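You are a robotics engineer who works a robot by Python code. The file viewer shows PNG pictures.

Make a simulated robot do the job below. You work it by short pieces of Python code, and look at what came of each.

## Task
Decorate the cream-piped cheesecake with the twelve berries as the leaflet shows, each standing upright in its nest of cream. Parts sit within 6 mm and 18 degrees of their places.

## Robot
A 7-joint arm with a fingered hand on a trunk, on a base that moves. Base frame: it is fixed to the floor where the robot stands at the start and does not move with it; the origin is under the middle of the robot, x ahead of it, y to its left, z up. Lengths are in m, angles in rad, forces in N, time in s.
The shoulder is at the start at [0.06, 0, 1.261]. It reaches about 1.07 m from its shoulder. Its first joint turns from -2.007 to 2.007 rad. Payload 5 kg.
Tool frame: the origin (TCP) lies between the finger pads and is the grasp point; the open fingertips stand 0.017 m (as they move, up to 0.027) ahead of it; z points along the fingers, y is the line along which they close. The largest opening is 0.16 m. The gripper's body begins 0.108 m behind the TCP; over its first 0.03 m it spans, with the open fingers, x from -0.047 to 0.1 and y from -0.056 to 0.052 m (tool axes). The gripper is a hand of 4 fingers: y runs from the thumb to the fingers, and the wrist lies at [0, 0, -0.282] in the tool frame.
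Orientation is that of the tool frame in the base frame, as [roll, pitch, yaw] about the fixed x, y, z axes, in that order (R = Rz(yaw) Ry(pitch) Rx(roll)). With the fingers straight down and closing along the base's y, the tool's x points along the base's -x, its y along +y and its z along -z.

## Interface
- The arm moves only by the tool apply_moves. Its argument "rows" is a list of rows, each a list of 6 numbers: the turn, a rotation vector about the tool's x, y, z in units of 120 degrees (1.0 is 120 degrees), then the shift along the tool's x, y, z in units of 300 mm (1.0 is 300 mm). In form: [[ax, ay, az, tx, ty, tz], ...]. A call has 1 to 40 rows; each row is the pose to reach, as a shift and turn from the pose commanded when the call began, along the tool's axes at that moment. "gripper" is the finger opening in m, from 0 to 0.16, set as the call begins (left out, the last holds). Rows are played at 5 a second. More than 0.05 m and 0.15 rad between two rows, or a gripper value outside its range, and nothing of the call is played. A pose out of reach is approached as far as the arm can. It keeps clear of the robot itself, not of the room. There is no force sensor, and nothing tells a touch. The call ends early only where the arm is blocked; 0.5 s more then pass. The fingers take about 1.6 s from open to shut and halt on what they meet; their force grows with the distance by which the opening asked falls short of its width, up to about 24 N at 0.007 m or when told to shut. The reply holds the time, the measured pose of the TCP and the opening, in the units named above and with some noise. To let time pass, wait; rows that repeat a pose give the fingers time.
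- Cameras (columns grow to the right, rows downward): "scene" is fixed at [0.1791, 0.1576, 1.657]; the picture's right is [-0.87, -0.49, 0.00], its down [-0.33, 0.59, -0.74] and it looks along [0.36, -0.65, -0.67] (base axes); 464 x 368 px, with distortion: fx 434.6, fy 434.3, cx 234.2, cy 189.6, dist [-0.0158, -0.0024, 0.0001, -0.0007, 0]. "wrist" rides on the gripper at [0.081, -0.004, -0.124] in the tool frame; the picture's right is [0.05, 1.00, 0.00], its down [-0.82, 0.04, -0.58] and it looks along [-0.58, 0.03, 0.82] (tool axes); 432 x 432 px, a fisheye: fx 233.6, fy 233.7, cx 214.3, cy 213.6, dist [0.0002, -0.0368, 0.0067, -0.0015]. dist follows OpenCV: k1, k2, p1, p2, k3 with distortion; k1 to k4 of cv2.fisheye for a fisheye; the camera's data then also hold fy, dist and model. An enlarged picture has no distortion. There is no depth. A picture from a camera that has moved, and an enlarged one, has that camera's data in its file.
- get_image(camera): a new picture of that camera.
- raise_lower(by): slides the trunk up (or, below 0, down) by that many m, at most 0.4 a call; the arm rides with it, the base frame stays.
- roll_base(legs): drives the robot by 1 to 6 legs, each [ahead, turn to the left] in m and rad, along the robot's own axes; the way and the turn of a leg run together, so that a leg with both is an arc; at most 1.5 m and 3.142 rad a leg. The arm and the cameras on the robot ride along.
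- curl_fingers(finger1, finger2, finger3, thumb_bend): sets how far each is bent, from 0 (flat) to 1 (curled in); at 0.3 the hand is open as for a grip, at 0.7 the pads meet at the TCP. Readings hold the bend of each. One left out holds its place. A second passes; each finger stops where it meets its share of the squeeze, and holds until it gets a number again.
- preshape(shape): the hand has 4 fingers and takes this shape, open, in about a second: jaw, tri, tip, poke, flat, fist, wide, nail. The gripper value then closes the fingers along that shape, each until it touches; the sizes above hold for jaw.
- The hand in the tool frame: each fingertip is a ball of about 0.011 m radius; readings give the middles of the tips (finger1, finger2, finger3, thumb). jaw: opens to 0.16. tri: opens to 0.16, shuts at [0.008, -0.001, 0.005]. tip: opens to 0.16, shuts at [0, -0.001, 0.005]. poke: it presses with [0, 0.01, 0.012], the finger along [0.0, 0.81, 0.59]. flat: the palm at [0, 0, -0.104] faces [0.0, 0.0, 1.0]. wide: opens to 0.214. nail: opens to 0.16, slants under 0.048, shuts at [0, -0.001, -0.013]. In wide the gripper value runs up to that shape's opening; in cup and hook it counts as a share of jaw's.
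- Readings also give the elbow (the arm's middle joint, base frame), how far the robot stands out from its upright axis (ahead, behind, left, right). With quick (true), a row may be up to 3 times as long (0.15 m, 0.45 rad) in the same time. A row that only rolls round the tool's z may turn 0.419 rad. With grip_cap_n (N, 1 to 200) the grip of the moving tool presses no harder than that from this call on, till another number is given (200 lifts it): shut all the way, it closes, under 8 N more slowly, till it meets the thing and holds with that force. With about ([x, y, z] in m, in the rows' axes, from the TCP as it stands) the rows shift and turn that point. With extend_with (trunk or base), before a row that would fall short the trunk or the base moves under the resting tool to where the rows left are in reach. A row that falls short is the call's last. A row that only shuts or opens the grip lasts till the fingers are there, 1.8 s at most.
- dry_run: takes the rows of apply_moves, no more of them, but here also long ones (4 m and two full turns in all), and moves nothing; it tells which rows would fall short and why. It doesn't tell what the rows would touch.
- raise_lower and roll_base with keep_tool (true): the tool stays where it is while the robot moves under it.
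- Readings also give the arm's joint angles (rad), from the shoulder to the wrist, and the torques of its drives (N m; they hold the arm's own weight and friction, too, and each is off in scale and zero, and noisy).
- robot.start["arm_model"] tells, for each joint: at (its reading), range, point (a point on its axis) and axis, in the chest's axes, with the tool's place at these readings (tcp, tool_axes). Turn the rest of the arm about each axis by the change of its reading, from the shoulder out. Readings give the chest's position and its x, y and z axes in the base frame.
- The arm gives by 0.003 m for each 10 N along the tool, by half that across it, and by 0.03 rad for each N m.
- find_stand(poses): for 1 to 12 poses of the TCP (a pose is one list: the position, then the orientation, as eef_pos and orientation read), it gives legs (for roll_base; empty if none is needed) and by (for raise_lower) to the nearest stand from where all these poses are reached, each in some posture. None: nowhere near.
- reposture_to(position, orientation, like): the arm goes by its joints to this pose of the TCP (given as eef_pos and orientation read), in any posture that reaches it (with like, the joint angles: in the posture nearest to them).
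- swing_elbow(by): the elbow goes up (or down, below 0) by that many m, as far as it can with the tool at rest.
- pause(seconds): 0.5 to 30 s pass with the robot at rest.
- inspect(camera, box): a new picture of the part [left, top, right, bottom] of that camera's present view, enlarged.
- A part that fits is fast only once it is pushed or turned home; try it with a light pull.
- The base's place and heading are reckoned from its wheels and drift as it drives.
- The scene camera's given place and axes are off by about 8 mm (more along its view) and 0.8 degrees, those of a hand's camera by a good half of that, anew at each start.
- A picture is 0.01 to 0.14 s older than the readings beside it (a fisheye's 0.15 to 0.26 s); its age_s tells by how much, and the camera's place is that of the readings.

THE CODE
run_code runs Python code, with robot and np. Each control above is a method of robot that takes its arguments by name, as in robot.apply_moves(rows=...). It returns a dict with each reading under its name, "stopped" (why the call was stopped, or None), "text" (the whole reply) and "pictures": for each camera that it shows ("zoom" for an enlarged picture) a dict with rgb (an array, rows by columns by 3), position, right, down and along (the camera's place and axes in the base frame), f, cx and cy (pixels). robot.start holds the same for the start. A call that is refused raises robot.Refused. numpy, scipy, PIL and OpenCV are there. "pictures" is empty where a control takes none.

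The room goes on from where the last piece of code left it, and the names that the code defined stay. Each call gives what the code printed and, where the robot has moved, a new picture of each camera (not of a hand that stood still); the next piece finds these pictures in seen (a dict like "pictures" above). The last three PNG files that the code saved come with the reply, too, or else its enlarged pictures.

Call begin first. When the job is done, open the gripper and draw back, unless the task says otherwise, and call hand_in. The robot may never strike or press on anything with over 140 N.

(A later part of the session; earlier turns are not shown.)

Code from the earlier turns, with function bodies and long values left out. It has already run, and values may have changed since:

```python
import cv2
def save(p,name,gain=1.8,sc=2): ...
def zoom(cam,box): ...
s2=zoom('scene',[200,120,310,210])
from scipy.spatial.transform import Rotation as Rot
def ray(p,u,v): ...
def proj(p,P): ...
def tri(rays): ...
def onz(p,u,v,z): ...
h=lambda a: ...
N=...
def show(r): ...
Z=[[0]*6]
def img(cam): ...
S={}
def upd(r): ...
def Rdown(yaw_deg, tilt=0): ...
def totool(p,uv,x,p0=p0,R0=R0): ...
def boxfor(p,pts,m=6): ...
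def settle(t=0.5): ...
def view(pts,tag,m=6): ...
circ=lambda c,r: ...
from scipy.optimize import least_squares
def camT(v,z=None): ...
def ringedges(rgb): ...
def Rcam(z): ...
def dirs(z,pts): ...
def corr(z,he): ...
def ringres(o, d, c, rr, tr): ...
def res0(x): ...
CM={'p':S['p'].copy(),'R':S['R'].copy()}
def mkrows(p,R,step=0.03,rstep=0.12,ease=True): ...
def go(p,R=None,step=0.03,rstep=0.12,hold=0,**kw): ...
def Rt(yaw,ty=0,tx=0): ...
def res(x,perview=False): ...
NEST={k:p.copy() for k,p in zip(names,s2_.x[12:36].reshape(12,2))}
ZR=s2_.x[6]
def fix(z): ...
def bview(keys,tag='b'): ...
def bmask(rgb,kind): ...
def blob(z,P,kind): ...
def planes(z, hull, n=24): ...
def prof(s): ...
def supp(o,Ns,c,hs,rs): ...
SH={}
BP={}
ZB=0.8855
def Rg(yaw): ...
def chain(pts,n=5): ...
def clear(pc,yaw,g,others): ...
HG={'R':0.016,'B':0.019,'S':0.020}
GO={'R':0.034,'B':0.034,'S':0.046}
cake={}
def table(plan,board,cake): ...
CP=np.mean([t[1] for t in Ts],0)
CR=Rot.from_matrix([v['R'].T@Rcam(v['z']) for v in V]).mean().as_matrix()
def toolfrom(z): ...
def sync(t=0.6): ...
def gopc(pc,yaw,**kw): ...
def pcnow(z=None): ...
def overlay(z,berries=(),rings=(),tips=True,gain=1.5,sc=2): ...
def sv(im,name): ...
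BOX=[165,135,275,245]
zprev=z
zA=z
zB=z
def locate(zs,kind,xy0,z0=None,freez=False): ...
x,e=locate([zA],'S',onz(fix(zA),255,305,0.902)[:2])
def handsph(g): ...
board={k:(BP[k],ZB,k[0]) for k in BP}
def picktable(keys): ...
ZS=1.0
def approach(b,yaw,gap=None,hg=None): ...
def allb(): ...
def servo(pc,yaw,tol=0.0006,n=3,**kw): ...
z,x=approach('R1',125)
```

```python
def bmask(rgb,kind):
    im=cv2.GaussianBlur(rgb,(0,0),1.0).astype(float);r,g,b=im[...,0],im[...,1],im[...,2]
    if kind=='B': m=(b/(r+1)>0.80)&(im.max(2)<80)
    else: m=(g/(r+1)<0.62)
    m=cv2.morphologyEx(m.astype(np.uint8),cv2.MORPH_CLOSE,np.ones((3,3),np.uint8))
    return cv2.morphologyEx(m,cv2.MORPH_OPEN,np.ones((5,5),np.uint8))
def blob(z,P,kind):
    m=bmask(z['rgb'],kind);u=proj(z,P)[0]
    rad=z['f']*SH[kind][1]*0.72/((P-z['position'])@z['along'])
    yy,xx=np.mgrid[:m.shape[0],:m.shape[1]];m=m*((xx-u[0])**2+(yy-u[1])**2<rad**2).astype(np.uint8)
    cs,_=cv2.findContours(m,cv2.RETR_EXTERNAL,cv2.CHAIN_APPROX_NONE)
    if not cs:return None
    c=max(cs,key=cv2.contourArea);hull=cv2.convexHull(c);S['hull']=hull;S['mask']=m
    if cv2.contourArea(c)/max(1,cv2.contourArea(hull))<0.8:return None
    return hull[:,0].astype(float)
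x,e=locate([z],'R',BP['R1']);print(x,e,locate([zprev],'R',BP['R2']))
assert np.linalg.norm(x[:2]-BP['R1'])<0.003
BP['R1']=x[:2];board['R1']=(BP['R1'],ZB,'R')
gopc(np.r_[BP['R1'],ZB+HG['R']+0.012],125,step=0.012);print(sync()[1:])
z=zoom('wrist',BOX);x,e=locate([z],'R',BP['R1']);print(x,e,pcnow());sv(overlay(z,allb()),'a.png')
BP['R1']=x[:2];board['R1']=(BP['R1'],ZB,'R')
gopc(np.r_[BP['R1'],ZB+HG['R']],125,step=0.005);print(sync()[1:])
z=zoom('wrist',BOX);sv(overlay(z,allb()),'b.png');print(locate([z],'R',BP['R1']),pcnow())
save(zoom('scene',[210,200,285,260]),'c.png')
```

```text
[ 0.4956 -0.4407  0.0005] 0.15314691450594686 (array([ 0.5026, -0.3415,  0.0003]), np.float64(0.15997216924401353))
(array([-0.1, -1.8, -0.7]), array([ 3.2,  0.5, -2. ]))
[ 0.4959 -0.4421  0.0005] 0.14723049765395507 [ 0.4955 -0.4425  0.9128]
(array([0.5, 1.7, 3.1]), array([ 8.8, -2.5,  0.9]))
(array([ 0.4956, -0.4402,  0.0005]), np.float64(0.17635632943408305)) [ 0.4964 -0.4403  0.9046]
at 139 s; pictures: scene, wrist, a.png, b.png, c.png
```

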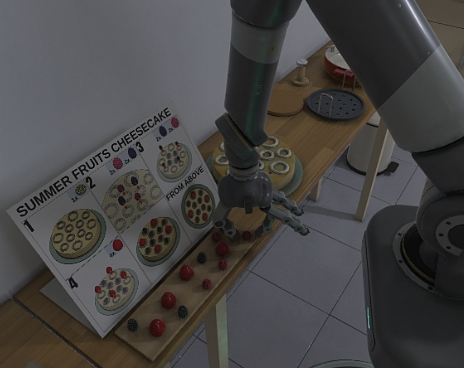

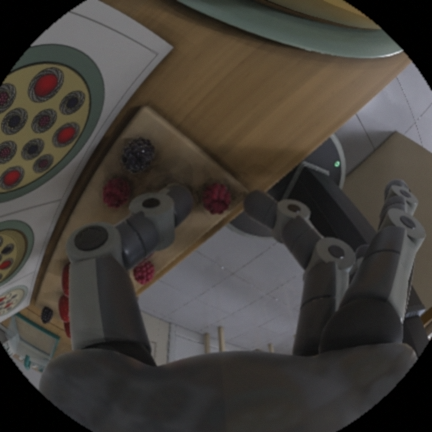

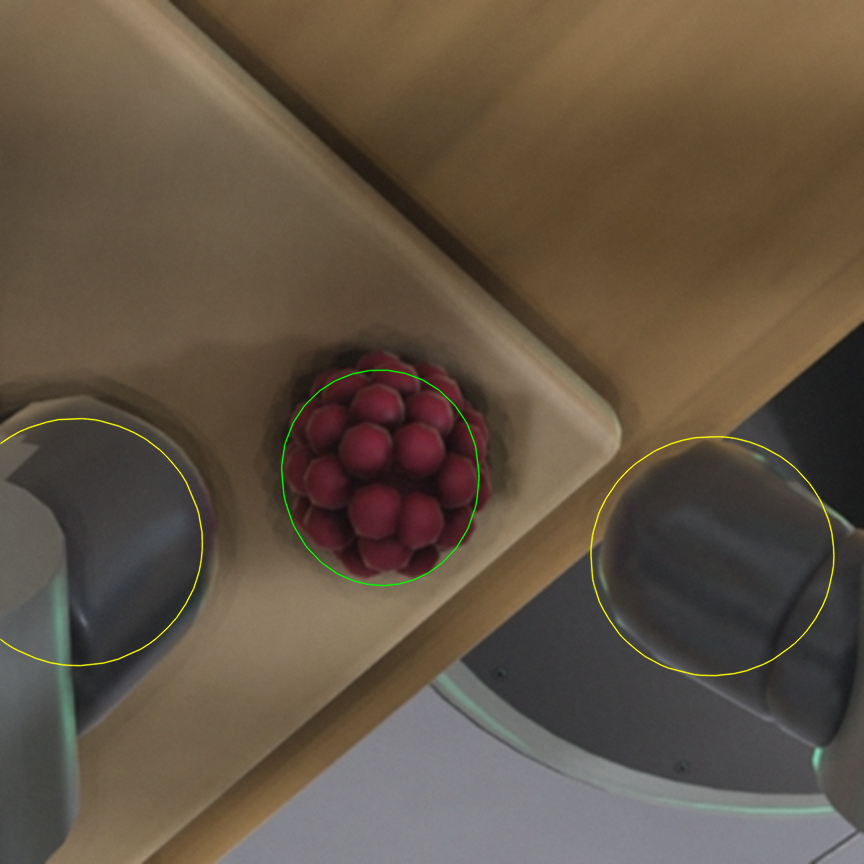

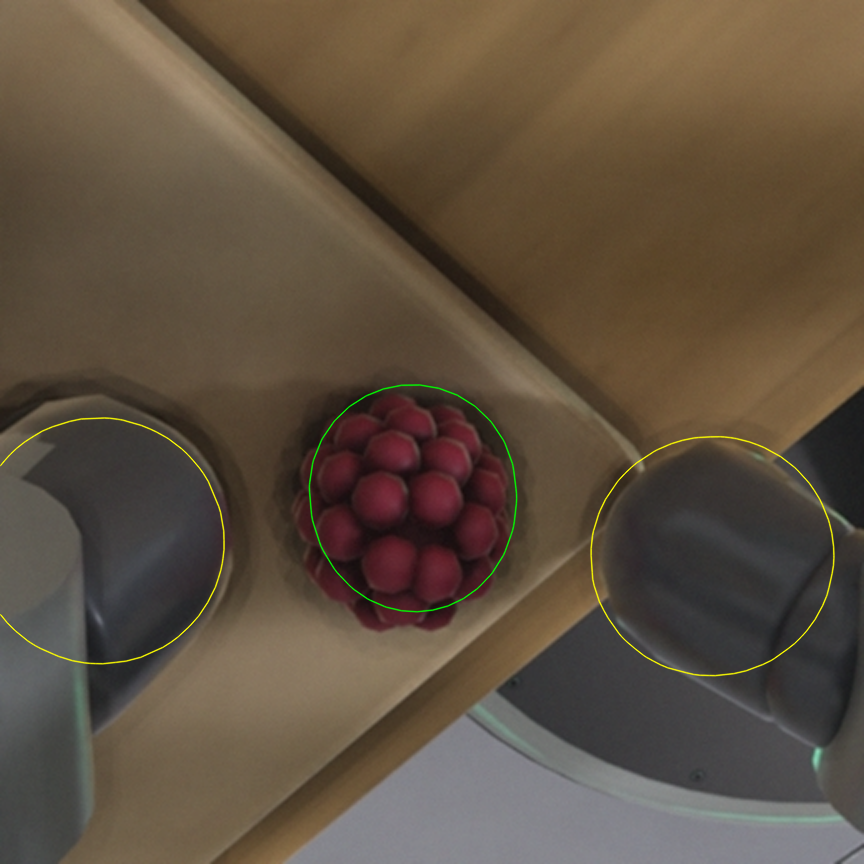

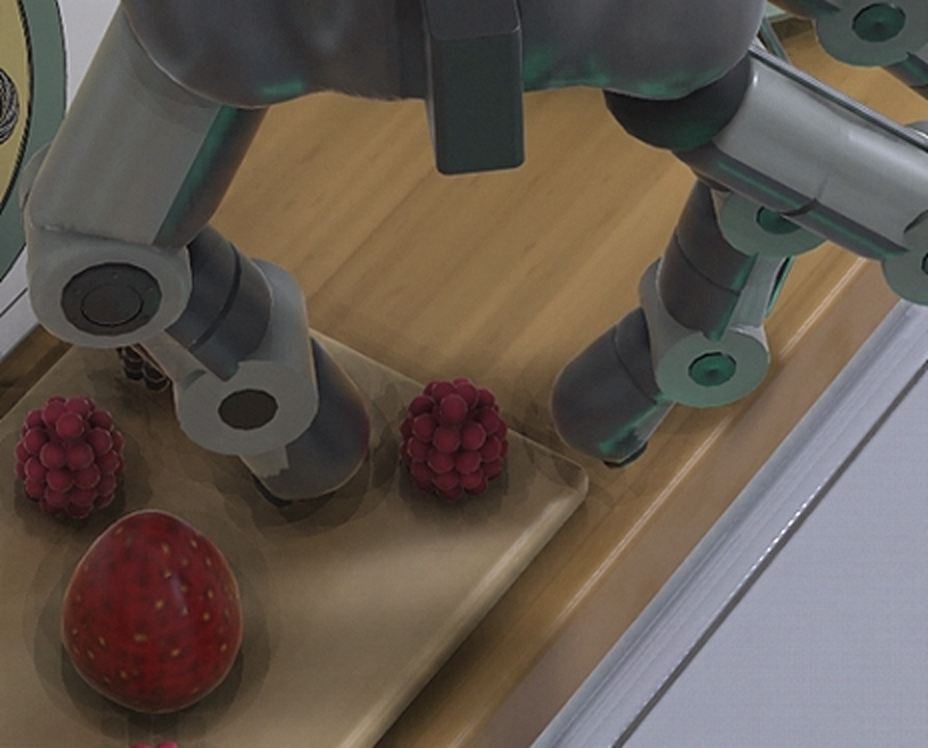

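```python
print(S['r']['text'])
save(zoom('scene',[215,218,260,253]),'a.png',2.2)
save(zoom('wrist',[95,130,225,260]),'b.png',2.0)
gopc(pcnow()+[0,0,0.004],125,step=0.005);print(sync()[1:]);print(S['r']['text'])
save(zoom('scene',[215,218,260,253]),'c.png',2.2)
```

```text
t: 139.1
eef_pos: [0.4962, -0.4417, 0.9092]
orientation: [3.097, 0.002, -0.963]
finger_gap: 0.0325
shape: tip
bend: [0.02, 0.61, 0.02, 0.62]
fingertips: [[0.0291, 0.1246, -0.0152], [-0.0004, 0.0276, 0.0074], [-0.03, 0.124, -0.015], [0.0001, -0.028, 0.0044]]
joint angles: [0.318, 0.627, -0.3, 2.262, 0.347, 0.391, 1.792]
joint torques: [0.28, -14.11, -1.14, -0.81, -0.17, -0.57, -0.03]
elbow: [0.3793, -0.3439, 1.5532]
trunk travel left (down, up): [-0.87, 0.12]
robot x, y, heading: [0.0681, -0.3548, 0.351]
stands out: [0.462, 0.302, 0.345, 0.345]
chest position: [0.0651, -0.3584, 1.2605]
chest axes: [[0.9396, 0.3424, 0.0002], [-0.3424, 0.9396, -0.0003], [-0.0003, 0.0002, 1.0]]
(array([ 0.3, -0.7, -3.9]), array([-3.8,  3.8,  2.3]))
t: 140.3
eef_pos: [0.496, -0.4413, 0.91]
orientation: [3.085, -0.004, -0.962]
finger_gap: 0.0339
shape: tip
bend: [0.02, 0.61, 0.02, 0.61]
fingertips: [[0.0291, 0.1246, -0.0152], [-0.0004, 0.0276, 0.0074], [-0.03, 0.124, -0.015], [0.0006, -0.0299, 0.0036]]
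joint angles: [0.3, 0.625, -0.309, 2.264, 0.314, 0.394, 1.833]
joint torques: [-1.04, -16.37, -1.2, -1.93, -0.07, -0.36, -0.07]
elbow: [0.378, -0.3352, 1.5544]
trunk travel left (down, up): [-0.87, 0.12]
robot x, y, heading: [0.0681, -0.3548, 0.351]
stands out: [0.462, 0.302, 0.345, 0.345]
chest position: [0.0668, -0.358, 1.2613]
chest axes: [[0.9396, 0.3423, 0.0], [-0.3423, 0.9396, 0.0], [0.0, 0.0, 1.0]]
at 140 s; pictures: scene, wrist, a.png, b.png, c.png
```

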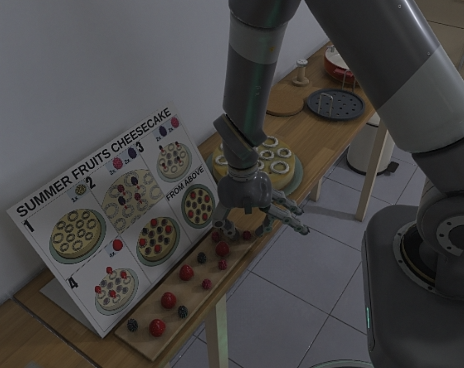

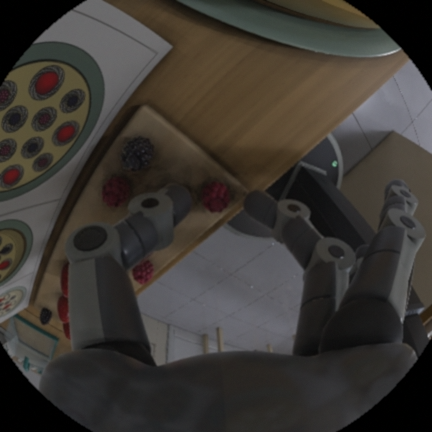

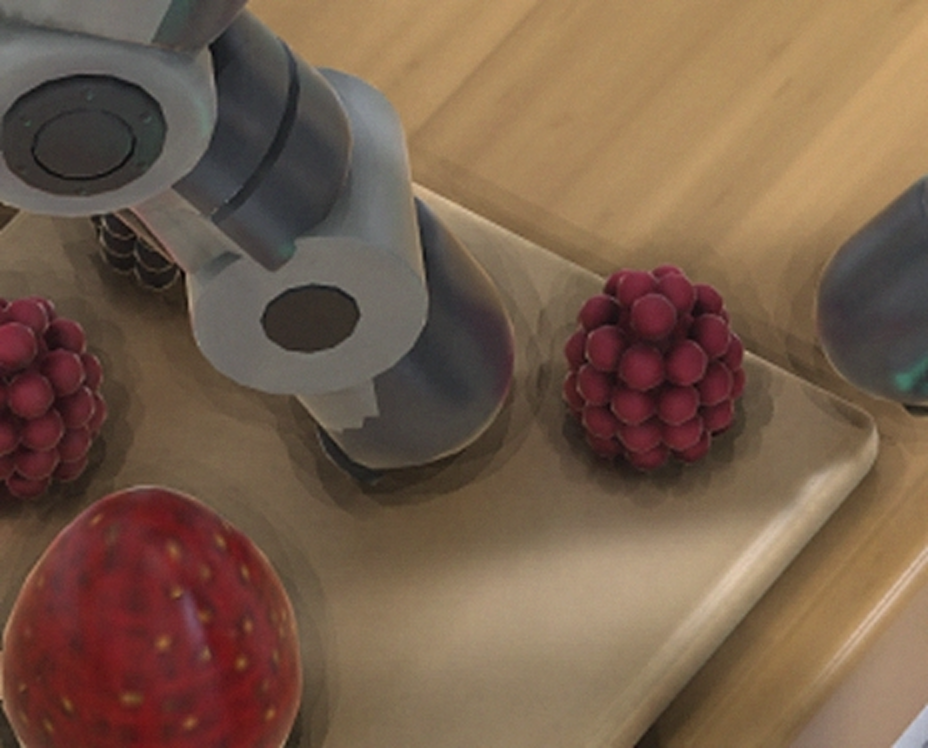

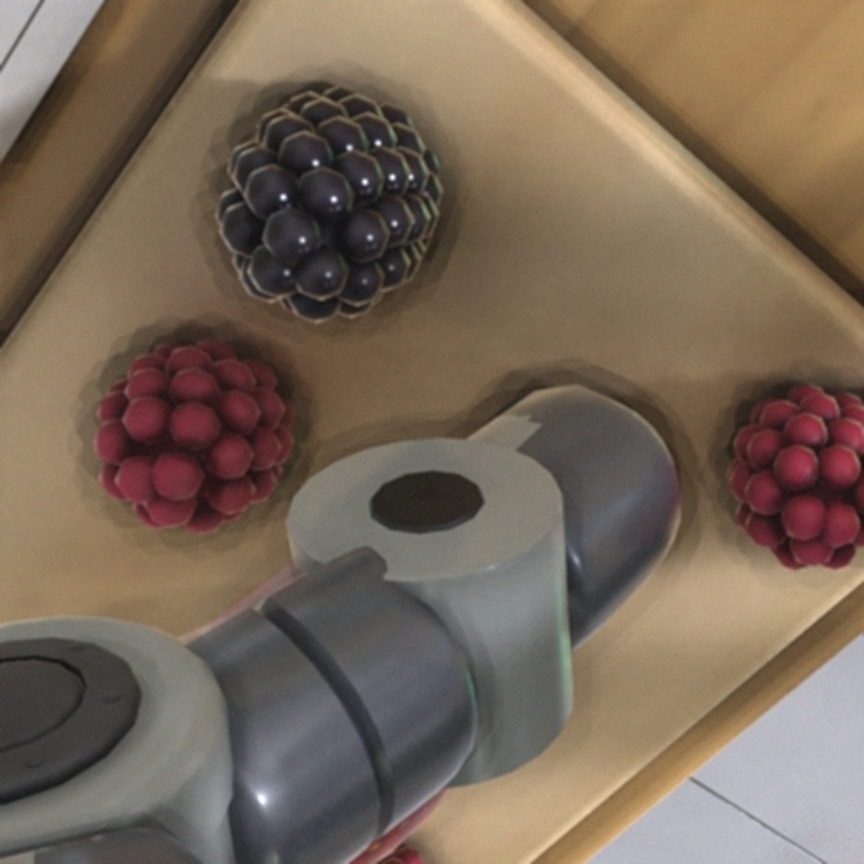

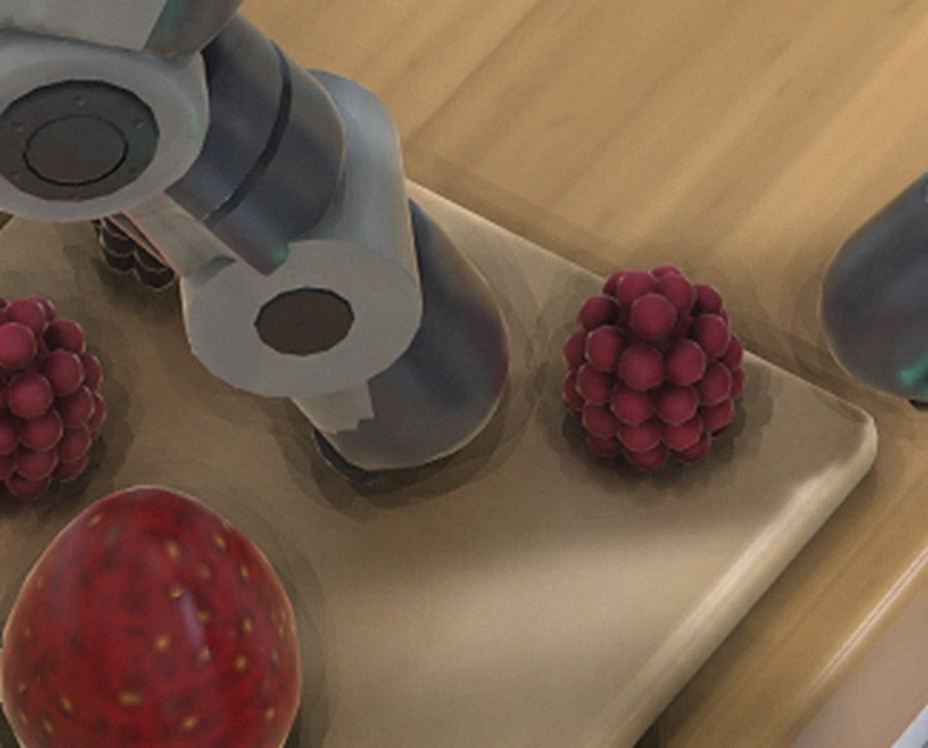

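```python
S['touch']=dict(p=CM['p'].copy(),R=CM['R'].copy(),sz=zoom('scene',[215,218,275,263]),wz=zoom('wrist',BOX))
gopc(pcnow()+[0,0,0.05],125,step=0.015);gopc(np.r_[0.48,-0.44,1.02],125)
szB=zoom('scene',[110,210,270,368])
Rs=Rt(119,-42)
print(robot.dry_run(rows=mkrows([0.46,-0.33,1.15],Rs))['text'][:600])
go([0.46,-0.33,1.15],Rs,gripper=0.02);print(sync(1.5)[1:]);show(S['r'])
sc=img('scene');szC=zoom('scene',[200,120,310,210])
sp=zoom('scene',boxfor(sc,CM['p']+np.array([[0,-0.075,0.02],[0,0.075,0.02],[0,0,-0.08]])@CM['R'].T-[0.0145,0.004,0],2));save(sp,'a.png',2)
S['prof']=dict(p=CM['p'].copy(),R=CM['R'].copy(),sp=sp,tips=S['r']['fingertips'],wz=zoom('wrist',BOX))
sv(overlay(S['prof']['wz']),'b.png')
```

```text
every row is in reach
fingertips at the last pose, as now bent (base frame): [[0.367, -0.418, 1.142], [0.434, -0.339, 1.145], [0.346, -0.379, 1.182], [0.485, -0.313, 1.148]]
(array([-0.5, -0.4,  0.3]), array([-6.4, -2.3,  1.1]))
{'t': 147.0, 'eef_pos': [0.4598, -0.3291, 1.1497], 'orientation': [3.133, 0.734, -1.065], 'finger_gap': 0.0226, 'bend': [0.02, 0.65, 0.01, 0.64], 'fingertips': [[0.03, 0.1231, -0.0135], [-0.0008, 0.0216, 0.0057], [-0.0297, 0.1253, -0.0149], [0.0003, -0.0219, 0.0041]], 'stopped': None}
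at 147 s; pictures: scene, wrist, a.png, b.png
```

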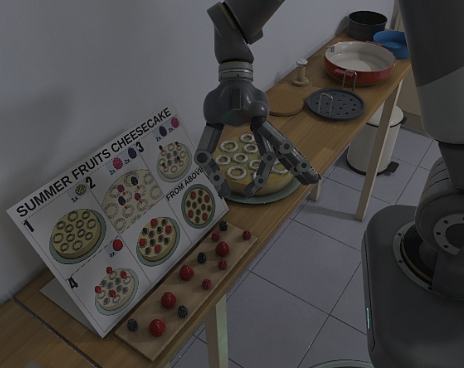

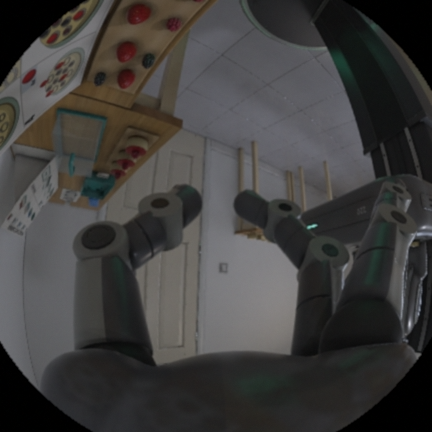

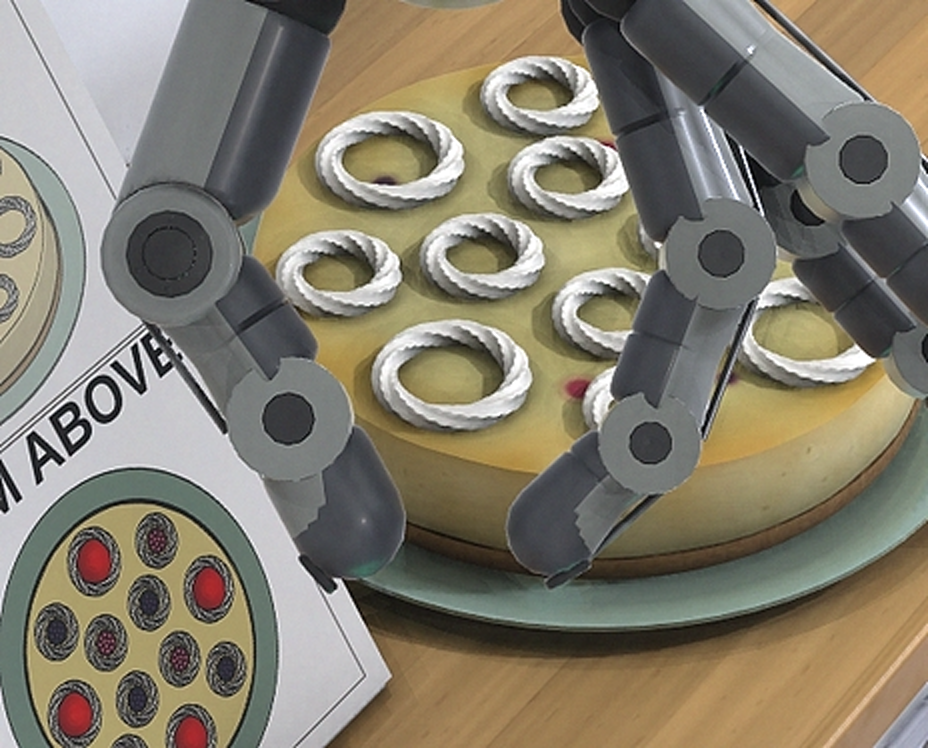

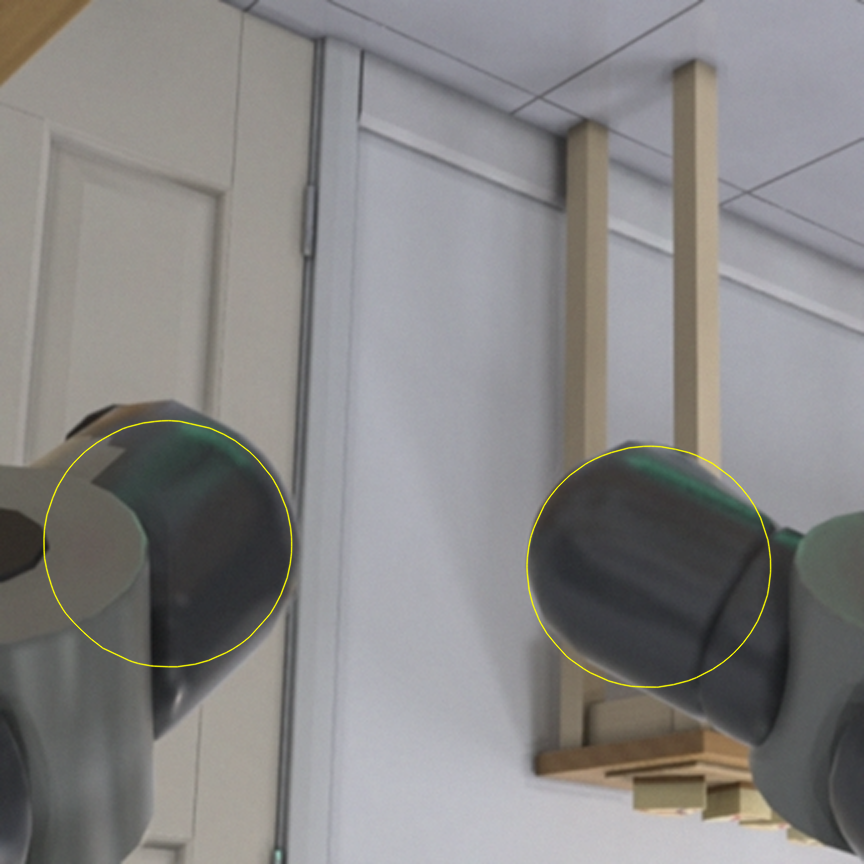

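```python
pairs=[(s2,h(b),np.r_[NEST[k],ZR]) for k,(a,b) in N.items()]
for k in BP:
    m=bmask(szB['rgb'],k[0]);u=proj(szB,np.r_[BP[k]-[0.0145,0.004],0.90])[0]
    n_,lab,st,cen=cv2.connectedComponentsWithStats(m)
    j=1+np.argmin(np.linalg.norm(cen[1:]-u,axis=1));print(k,u.round(),cen[j].round(1),st[j,4])
    hs,rs=prof(SH[k[0]]);hc=np.trapezoid(hs*rs,hs)/np.trapezoid(rs,hs)
    if k[0]!='B' and np.linalg.norm(cen[j]-u)<12: pairs.append((szB,cen[j],np.r_[BP[k],0.8845+hc]))
def sfix(z,x):
    o,Rc=corr(z,x);q=dict(z);q.update(position=o,right=Rc[:,0],down=Rc[:,1],along=Rc[:,2],cam='scene');return q
f=lambda x:np.r_[np.concatenate([(proj(sfix(z,x),P)[0]-uv)/z['f']*1000 for z,uv,P in pairs]),x[:3]*20,x[3:]*20]
s=least_squares(f,np.zeros(6),x_scale=0.001,loss='soft_l1');SE=s.x;print(SE,np.round(s.fun,1))
def intool(z,uv,x,p,R):
    o,d=ray(z,*uv);o=R.T@(o-p);d=R.T@d;return o+d*(x-o[0])/d[0]
P_=S['prof'];spf=sfix(P_['sp'],SE)
for nm,uv,x in [('thumb',(349,523),0),('finger',(553,533),0),('tnail',(334,592),0),('fnail',(550,587),0),('tdist',(290,419),-.012),('fdist',(650,443),-.011),('tmid',(170,253),-.015),('fmid',(719,253),-.012)]:
    print(nm,intool(spf,h(uv),x,P_['p'],P_['R'])*1000)
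T=S['touch'];im=cv2.resize(np.clip(T['sz']['rgb']*2.0,0,255).astype(np.uint8),None,fx=2,fy=2,interpolation=cv2.INTER_CUBIC);zf=sfix(T['sz'],SE)
U=np.random.RandomState(0).randn(1500,3);U/=np.linalg.norm(U,axis=1)[:,None]
for t,r_ in (([0,0.0276,0.006],.010),([0,-0.0295,0.004],.012)):
    u=np.round((proj(zf,T['p']+T['R']@np.array(t)+r_*U)*2+.5)*8).astype(np.int32);cv2.polylines(im,[cv2.convexHull(u)],True,(255,255,0),1,cv2.LINE_AA,3)
for k in ['R1','R4','S1']:
    hs,rs=prof(SH[k[0]]);P=np.vstack([circ(np.r_[BP[k],0.8845+a],b) for a,b in zip(hs,rs)])
    cv2.polylines(im,[cv2.convexHull(np.round((proj(zf,P)*2+.5)*8).astype(np.int32))],True,(0,255,0),1,cv2.LINE_AA,3)
sv(im,'a.png')
```

```text
R1 [366.  63.] [365.3  58.8] 354
R2 [309. 132.] [308.8 129. ] 421
R3 [272. 176.] [271.2 174.7] 435
R4 [292.  66.] [292.   62.1] 355
B3 [215. 243.] [215.3 239.8] 510
B1 [310.  42.] [310.8  34.4] 265
B2 [260. 117.] [259.5 112.3] 369
B4 [ 96. 274.] [ 96.2 271.2] 545
S1 [309.  97.] [308.3  92.1] 924
S4 [155. 281.] [154.6 278.2] 1336
S2 [224. 152.] [222.9 148.3] 1038
S3 [182. 217.] [181.2 213.3] 1158
[-0.0095 -0.0023  0.0102 -0.0054 -0.0037  0.0105] [-0.7 -0.4  0.2 -0.4  0.3  0.1 -0.2  0.2 -0.4 -0.1 -0.2 -0.3  0.4 -0.3  0.2  0.4 -0.3 -0.2 -0.2 -0.1  0.2 -0.1  0.1  0.1  1.   1.1 -0.3  0.8  0.3  0.2 -0.4
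  1.4  0.5 -0.4 -0.5 -0.3  0.2 -0.4  0.  -0.2 -0.2 -0.   0.2 -0.1 -0.1  0.2]
thumb [  0.     -22.3292   4.4254]
finger [ 0.     20.3682  7.1798]
tnail [  0.     -25.6981  18.8342]
fnail [ 0.     19.5665 18.4804]
tdist [-12.     -33.7992 -17.2793]
fdist [-11.      40.3587 -11.1909]
tmid [-15.     -57.7676 -51.669 ]
fmid [-12.      55.1025 -50.0777]
at 147 s; pictures: a.png
```

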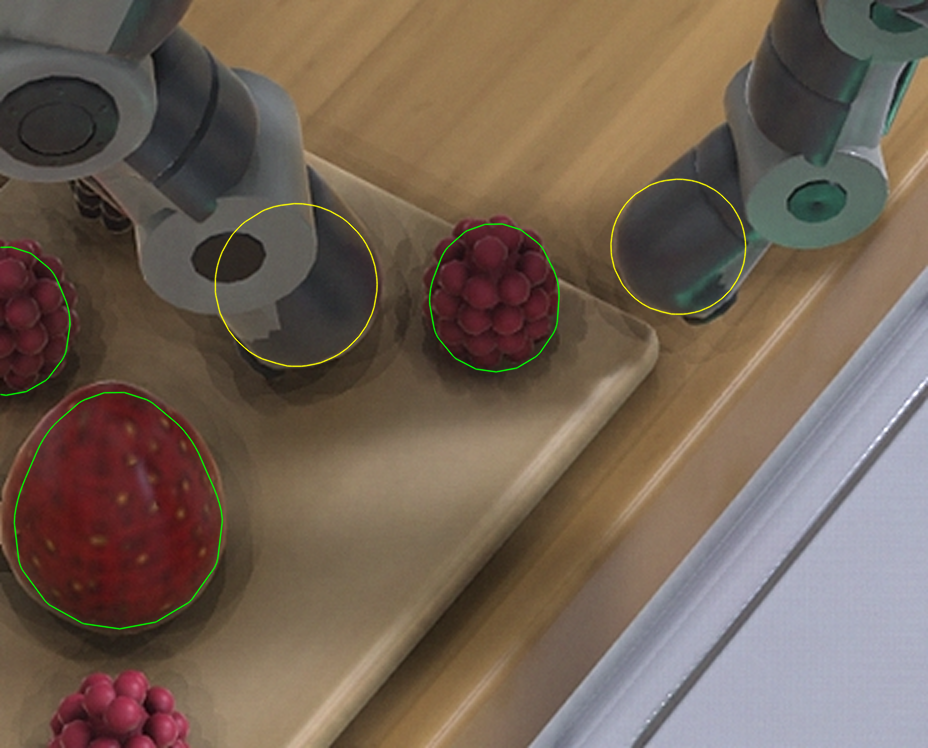

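```python
ZM=0.8851;ZB=0.8885;DM=ZB-ZM   # outline model base, true board top
def locate(zs,kind,xy0,z0=None,freez=False):
    z0=ZB if z0 is None else z0
    hs,rs=prof(SH[kind]);O=[]
    for z in zs:
        zf=z if z.get('cam')=='scene' else fix(z);hl=blob(zf,np.r_[xy0,z0-DM+SH[kind][1]*0.48],kind)
        if hl is not None:O.append((zf['position'],planes(zf,hl)))
    if not O:return None,None
    f=lambda x:np.concatenate([supp(o,Ns,np.r_[x[:2],(x[3] if freez else z0)-DM],hs,rs)+x[2] for o,Ns in O])*1000
    s=least_squares(f,np.r_[xy0,0,z0] if freez else np.r_[xy0,0],x_scale=0.001,loss='soft_l1',f_scale=0.4)
    return s.x,np.std(s.fun)
UU=np.random.RandomState(0).randn(1500,3);UU/=np.linalg.norm(UU,axis=1)[:,None]
def overlay(z,berries=(),rings=(),tips=True,gain=1.6,sc=2,pose=None):
    scene=z.get('cam')=='scene';zf=z if scene else fix(z)
    im=cv2.resize(np.clip(z['rgb']*gain,0,255).astype(np.uint8),None,fx=sc,fy=sc,interpolation=cv2.INTER_CUBIC)
    def pl(P,col):
        if ((P-zf['position'])@zf['along']).min()<0.02:return
        u=np.round(((proj(zf,P)+.5)*sc-.5)*8).astype(np.int32)
        cv2.polylines(im,[cv2.convexHull(u)],True,col,1,cv2.LINE_AA,3)
    cc=lambda c,r:np.c_[c[0]+r*np.cos(np.linspace(0,6.283,32)),c[1]+r*np.sin(np.linspace(0,6.283,32)),np.full(32,c[2])]
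    for base,kd in berries:
        hs,rs=prof(SH[kd]);pl(np.vstack([cc(base+[0,0,a-DM],b+0.0003) for a,b in zip(hs,rs)]),(0,255,0))
    for k in rings: pl(cc(np.r_[NEST[k],ZR],0.0207 if k[0]=='S' else 0.016),(0,128,255))
    if tips:
        p,R=pose or (CM['p'],CM['R'])
        for t,r_ in ((S['r']['fingertips'][1],.010),(S['r']['fingertips'][3],.012)): pl(p+R@np.array([0,t[1],0.0063 if t[1]>0 else 0.0042])+r_*UU,(255,255,0))
    return im
SC0=sfix(robot.start['pictures']['scene'],SE)
def szoom(P,half=30):
    u=proj(SC0,P)[0];hw=half;hh=half*0.8
    return sfix(zoom('scene',[int(max(0,u[0]-hw)),int(max(0,u[1]-hh)),int(min(464,u[0]+hw)),int(min(368,u[1]+hh))]),SE)
def pair(a,b,name):
    H=max(a.shape[0],b.shape[0]);pad=lambda im:np.pad(im,((0,H-im.shape[0]),(0,0),(0,0)))
    sv(np.hstack([pad(a),pad(b)]),name)
def look(name,berries=None,rings=()):
    z=zoom('wrist',BOX);s=szoom(pcnow());bb=allb() if berries is None else berries
    pair(overlay(z,bb,rings),overlay(s,bb,rings,gain=2.0),name);return z,s
board={k:(BP[k],ZB,k[0]) for k in BP}
HG={'R':0.0177,'B':0.0195,'S':0.0195}
go([0.48,-0.44,1.03],Rg(125),gripper=GO['R']);S['yaw']=125
def setb(b,xy): BP[b]=np.array(xy[:2]);board[b]=(BP[b],ZB,b[0])
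def descend(b,yaw,hg=None,gap=None):
    kd=b[0];hg=hg or HG[kd]
    z,x=approach(b,yaw,gap)
    assert x is not None and np.linalg.norm(x[:2]-BP[b])<0.004,'berry moved'
    setb(b,x)
    gopc(np.r_[BP[b],ZB+hg+0.007],yaw,step=0.012);w,d,dr=sync()
    z=zoom('wrist',BOX);x,e=locate([z],kd,BP[b]);print('mid',d,dr,x,e)
    if x is not None and e<0.6 and np.linalg.norm(x[:2]-BP[b])<0.003:setb(b,x)
    gopc(np.r_[BP[b],ZB+hg],yaw,step=0.004);return centre(b)
def centre(b):
    w,d,dr=sync();z,s=look('a.png');x,e=locate([z],b[0],BP[b])
    off=None if x is None else CM['R'].T@(np.r_[x[:2],pcnow()[2]]-pcnow())
    print('down',d,dr,'h',pcnow()[2]-ZB,'berry in tool (mm)',None if x is None else off*1000,e,'gap',S['r']['finger_gap'],S['r']['fingertips'][1::2])
    return x,off
x,off=descend('R1',125)
```

```text
hover [ 3.  -0.5  0.3] [3.7 1.1 1.3] located [ 0.4987 -0.4423  0.0004] 0.1756224623898112 was [ 0.4959 -0.4421] q [0.239, 0.524, -0.386, 2.278, 0.241, 0.499, 1.834]
mid [-2.8  0.5 -0.9] [2.1 2.3 1.5] [ 0.4969 -0.4431  0.0003] 0.14924714064344236
down [1.2 1.3 1.9] [-6.7 -0.3 -0.3] h 0.019588084352908708 berry in tool (mm) [-2.1835  0.2128  0.0132] 0.15689427239260686 gap 0.0358 [[0.0004, 0.0277, 0.0063], [-0.0001, -0.0301, 0.0041]]
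at 155 s; pictures: scene, wrist, a.png
```

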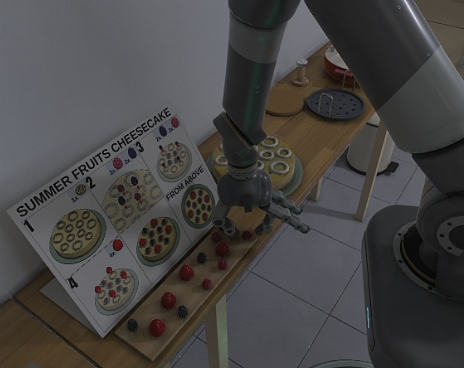

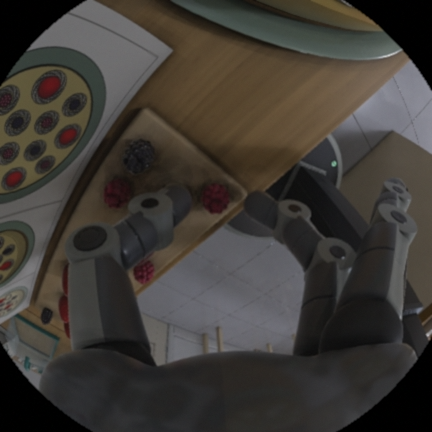

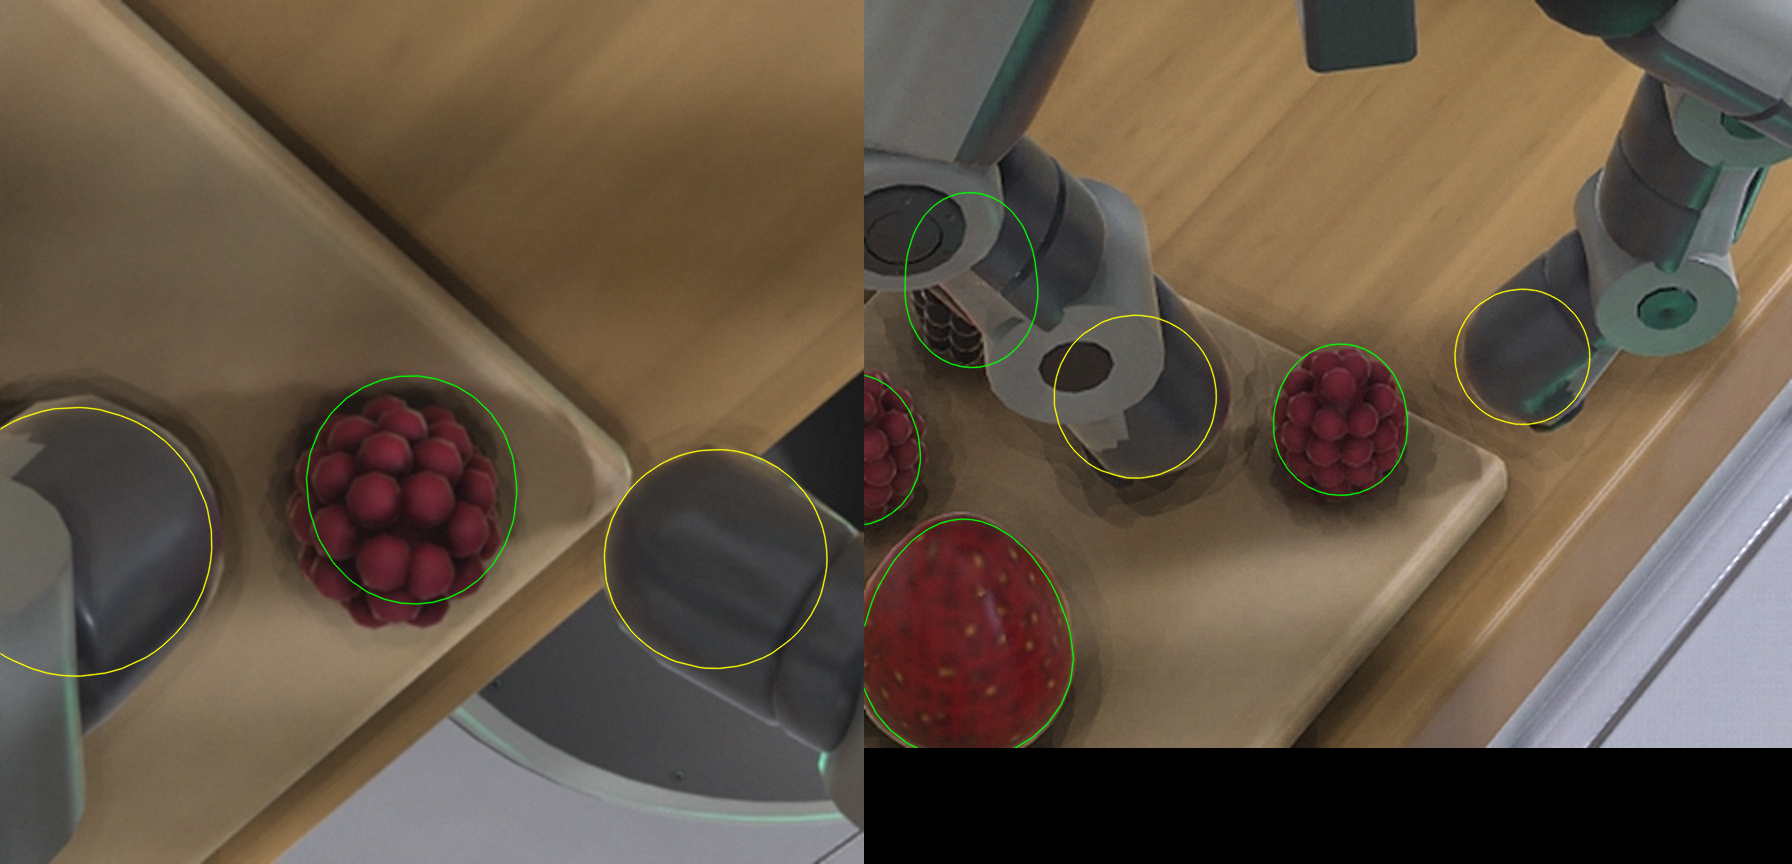

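```python
CM['p']=CM['p']-np.array([0.25,1.1,1.4])/1000;CM['R']=Rg(125)@Rot.from_rotvec([-0.002,0,0]).as_matrix()
LOG=[]
def sync(t=0.6,a=0.25):
    settle(t);w=img('wrist');p,R=toolfrom(w)
    d=(p+S['p'])/2-CM['p'];dr=(Rot.from_matrix(CM['R'].T@R).as_rotvec()+Rot.from_matrix(CM['R'].T@S['R']).as_rotvec())/2
    LOG.append((p-CM['p'],S['p']-CM['p']))
    CM['p']=CM['p']+a*d;CM['R']=CM['R']@Rot.from_rotvec(dr*a*0.8).as_matrix();return w,(d*1000).round(1),(dr*1000).round(1)
def cmdcam(z):
    Rc=CM['R']@CR;q=dict(z);q.update(position=CM['p']+CM['R']@CP,right=Rc[:,0],down=Rc[:,1],along=Rc[:,2]);return q
_zoom=zoom
def wz(box=None): return cmdcam(_zoom('wrist',box or BOX))
def look(name,berries=None,rings=(),box=None):
    z=wz(box);s=szoom(pcnow());bb=allb() if berries is None else berries
    pair(overlay(z,bb,rings),overlay(s,bb,rings,gain=2.0),name);return z,s
def centre(b,name='a.png',a=0.25):
    w,d,dr=sync(a=a);z=wz();x,e=locate([z],b[0],BP[b])
    off=None if x is None else CM['R'].T@(np.r_[x[:2],pcnow()[2]]-pcnow())
    if x is not None and e<0.6 and np.linalg.norm(x[:2]-BP[b])<0.004: setb(b,x)
    look(name)
    print('down',d,dr,'h %.1f'%((pcnow()[2]-ZB)*1000),'berry in tool (mm)',None if x is None else (off*1000).round(1),e,'gap',S['r']['finger_gap'],S['r']['fingertips'][1::2])
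    return x,off
x,off=centre('R1',a=0)
gopc(np.r_[BP['R1'],ZB+HG['R']],125)
x,off=centre('R1')
```

```text
down [0.  0.7 1. ] [-5.5  0.3  0.4] h 18.2 berry in tool (mm) [-1.3 -0.1 -0. ] 0.15247913611959824 gap 0.0358 [[0.0004, 0.0277, 0.0063], [-0.0001, -0.0301, 0.0041]]
down [-0.  -0.3  0.6] [-7.1  0.3  1.7] h 17.9 berry in tool (mm) [-0.2  0.   0. ] 0.1472970994217029 gap 0.0358 [[0.0004, 0.0277, 0.0063], [-0.0001, -0.0301, 0.0041]]
at 157 s; pictures: scene, wrist, a.png
```

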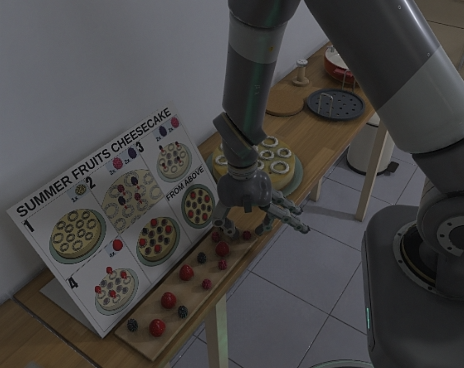

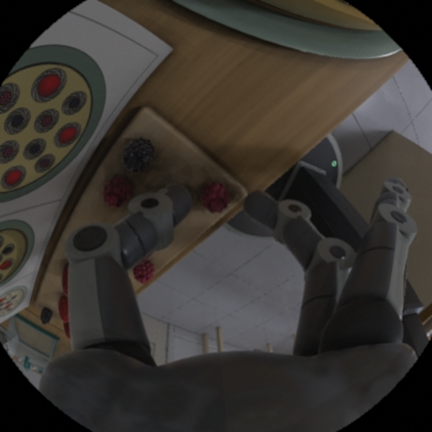

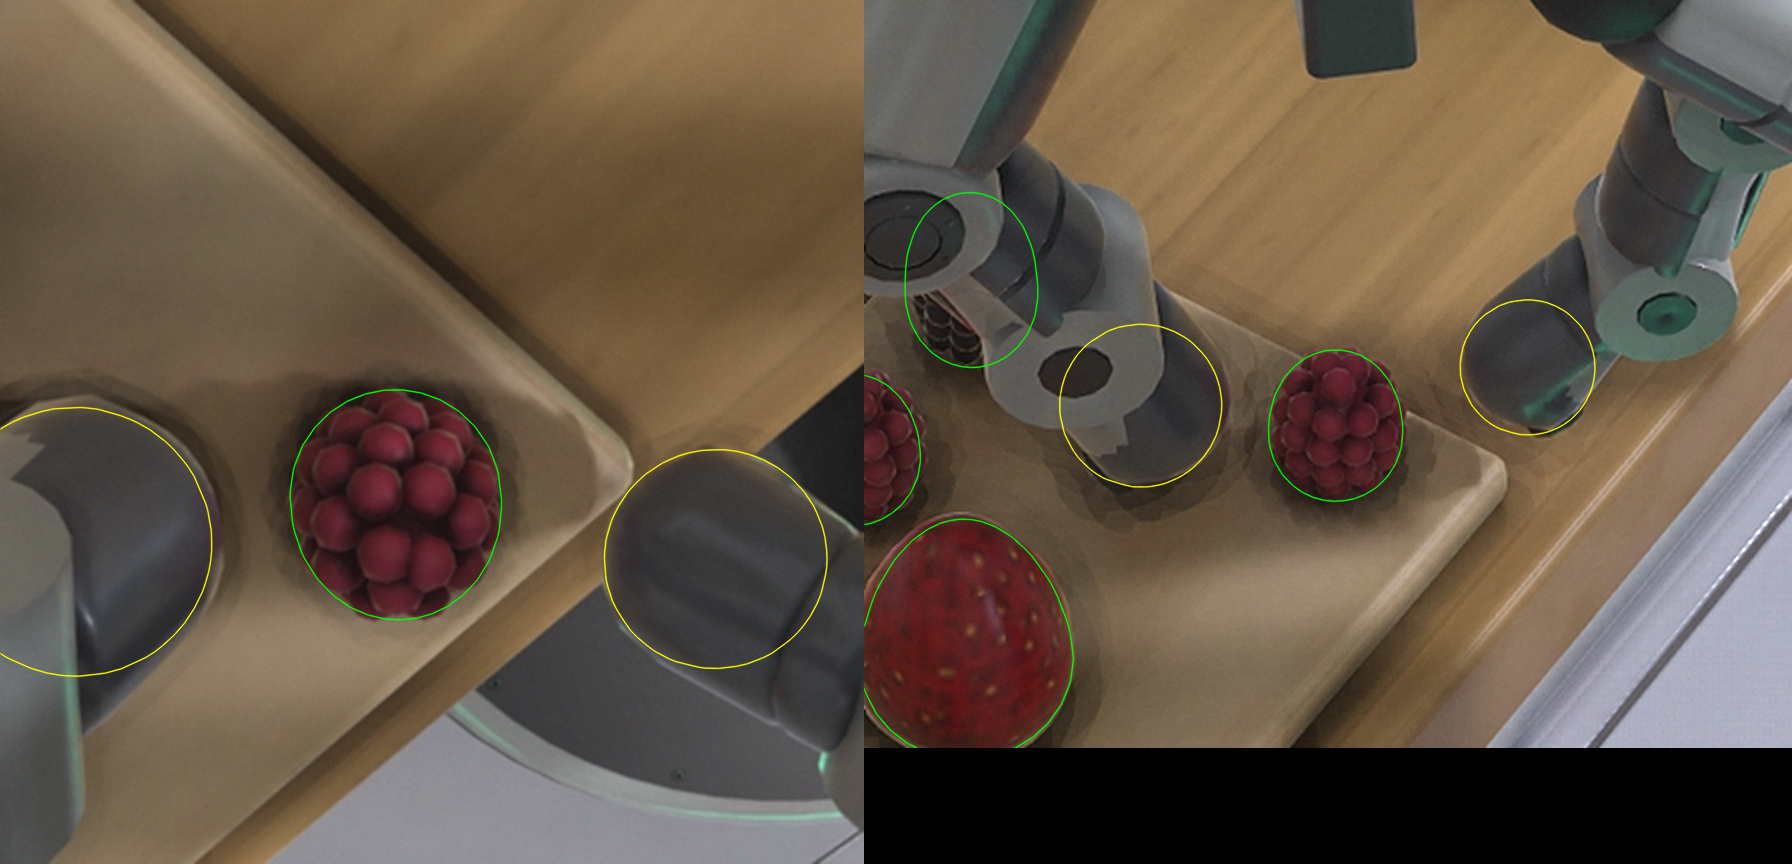

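```python
PC=np.array([0,0.0003,0.005])
gopc(np.r_[BP['R1'],ZB+HG['R']],125)
def grip(g,cap=2,n=3):
    r=upd(robot.apply_moves(rows=Z*n,gripper=g,grip_cap_n=cap));return r
r=grip(0.0,2);show(r);settle(0.8);show(S['r'])
look('a.png');
```

```text
{'t': 159.5, 'eef_pos': [0.4987, -0.442, 0.9125], 'orientation': [3.091, -0.003, -0.963], 'finger_gap': 0.0153, 'bend': [0.06, 0.67, 0.07, 0.66], 'fingertips': [[0.0303, 0.1186, -0.0096], [-0.0002, 0.0183, 0.0056], [-0.0305, 0.1188, -0.0108], [-0.0002, -0.0199, 0.0037]], 'stopped': None}
{'t': 160.3, 'eef_pos': [0.4987, -0.442, 0.9126], 'orientation': [3.091, -0.003, -0.963], 'finger_gap': 0.0153, 'bend': [0.09, 0.67, 0.1, 0.66], 'fingertips': [[0.0301, 0.1143, -0.006], [-0.0002, 0.0183, 0.0056], [-0.0304, 0.1153, -0.007], [-0.0002, -0.0199, 0.0037]], 'stopped': None}
at 160 s; pictures: scene, wrist, a.png
```

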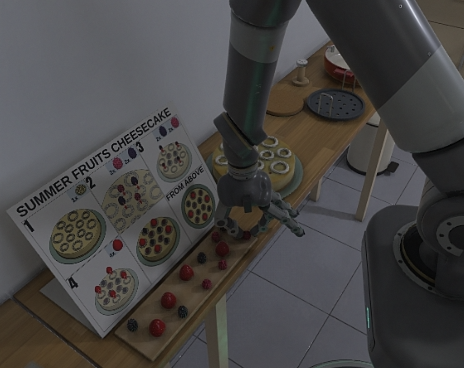

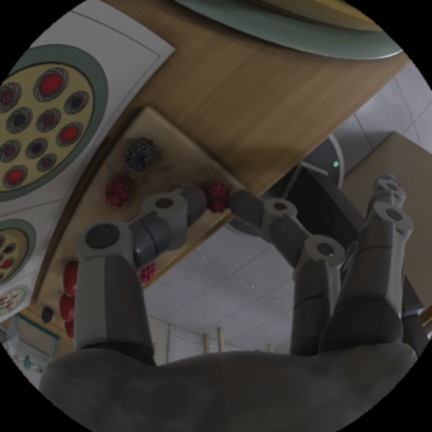

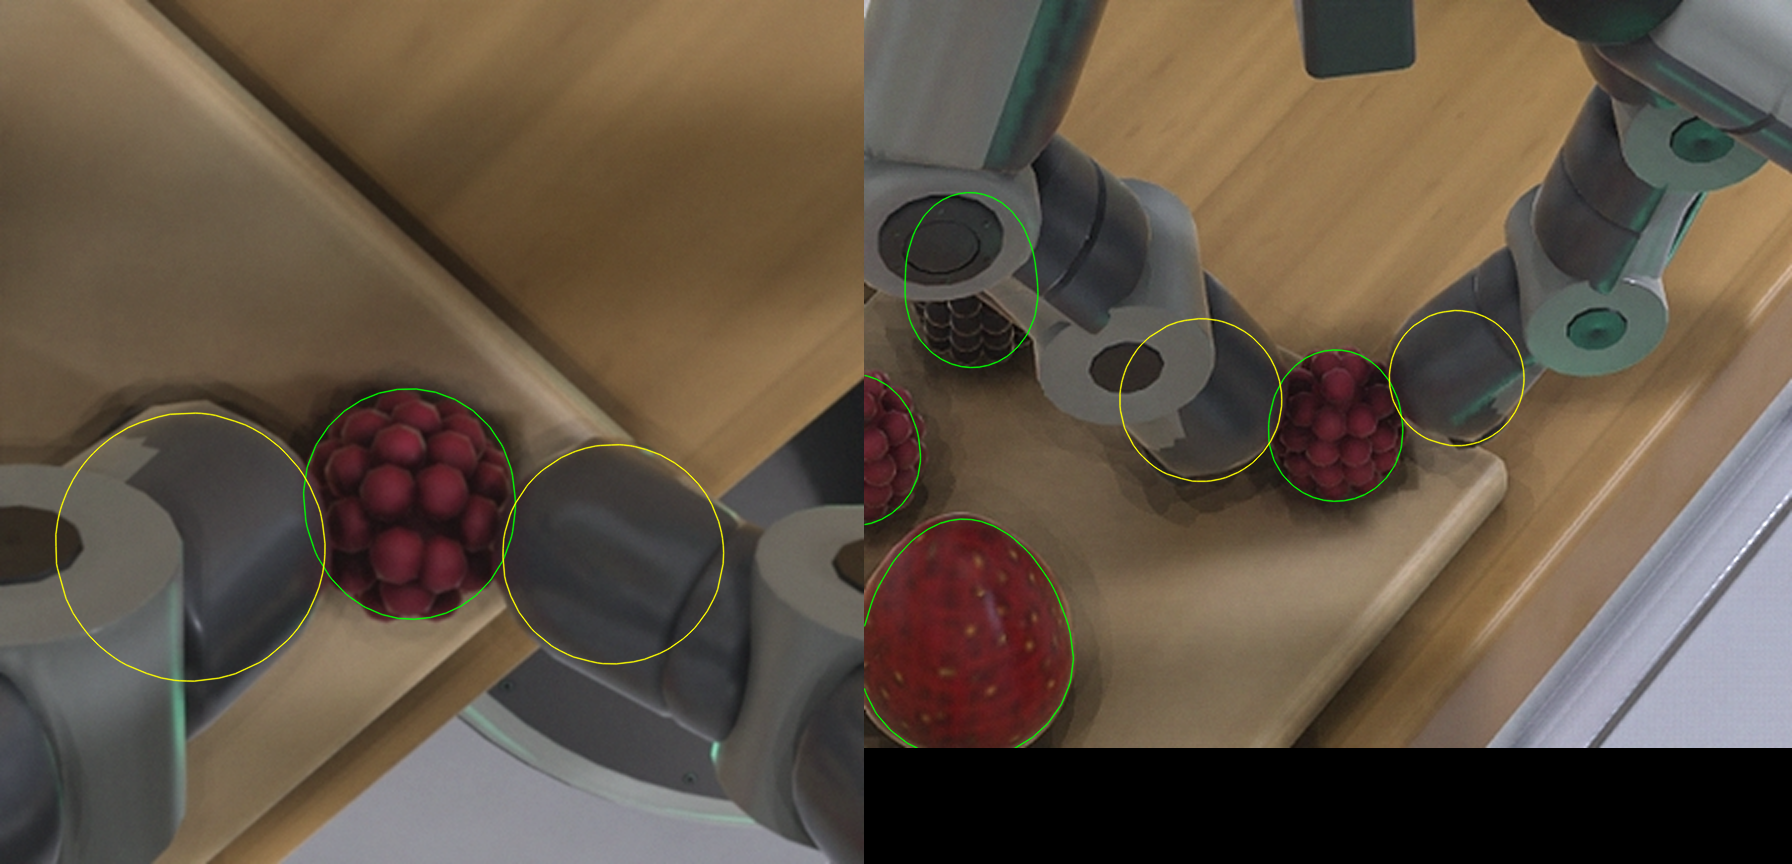

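```python
def held(kd,off=None):
    return [(pcnow()-[0,0,S.get('hg',HG[kd])],kd)]
S['hg']=HG['R']
gopc(pcnow()+[0,0,0.008],125,step=0.004);show(S['r'])
z=wz();print(locate([z],'R',pcnow()[:2],pcnow()[2]-HG['R']),pcnow())
gopc(pcnow()+[0,0,0.035],125,step=0.01);show(S['r']);settle(1.5);show(S['r'])
del board['R1']
z,s=look('a.png',held('R'));print(locate([z],'R',pcnow()[:2],pcnow()[2]-HG['R']),pcnow())
```

```text
{'t': 161.7, 'eef_pos': [0.4977, -0.441, 0.9188], 'orientation': [3.091, -0.003, -0.963], 'finger_gap': 0.015, 'bend': [0.1, 0.67, 0.11, 0.66], 'fingertips': [[0.0301, 0.1134, -0.0048], [-0.0003, 0.0164, 0.0057], [-0.0304, 0.1153, -0.007], [-0.0002, -0.0199, 0.0037]], 'stopped': None}
(array([ 0.4971, -0.4415,  0.0002]), np.float64(0.35398248674458643)) [ 0.4969 -0.4417  0.9142]
{'t': 163.3, 'eef_pos': [0.4959, -0.4419, 0.9547], 'orientation': [3.091, -0.003, -0.963], 'finger_gap': 0.015, 'bend': [0.1, 0.67, 0.11, 0.66], 'fingertips': [[0.0301, 0.1134, -0.0048], [-0.0003, 0.0164, 0.0057], [-0.0304, 0.1153, -0.007], [-0.0002, -0.0199, 0.0037]], 'stopped': None}
{'t': 164.8, 'eef_pos': [0.496, -0.442, 0.9545], 'orientation': [3.091, -0.003, -0.963], 'finger_gap': 0.015, 'bend': [0.1, 0.67, 0.11, 0.66], 'fingertips': [[0.0301, 0.1134, -0.0048], [-0.0003, 0.0164, 0.0057], [-0.0304, 0.1153, -0.007], [-0.0002, -0.0199, 0.0037]], 'stopped': None}
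(array([ 0.4971, -0.4415,  0.0002]), np.float64(0.29672516907737106)) [ 0.4969 -0.4417  0.9492]
at 165 s; pictures: scene, wrist, a.png
```

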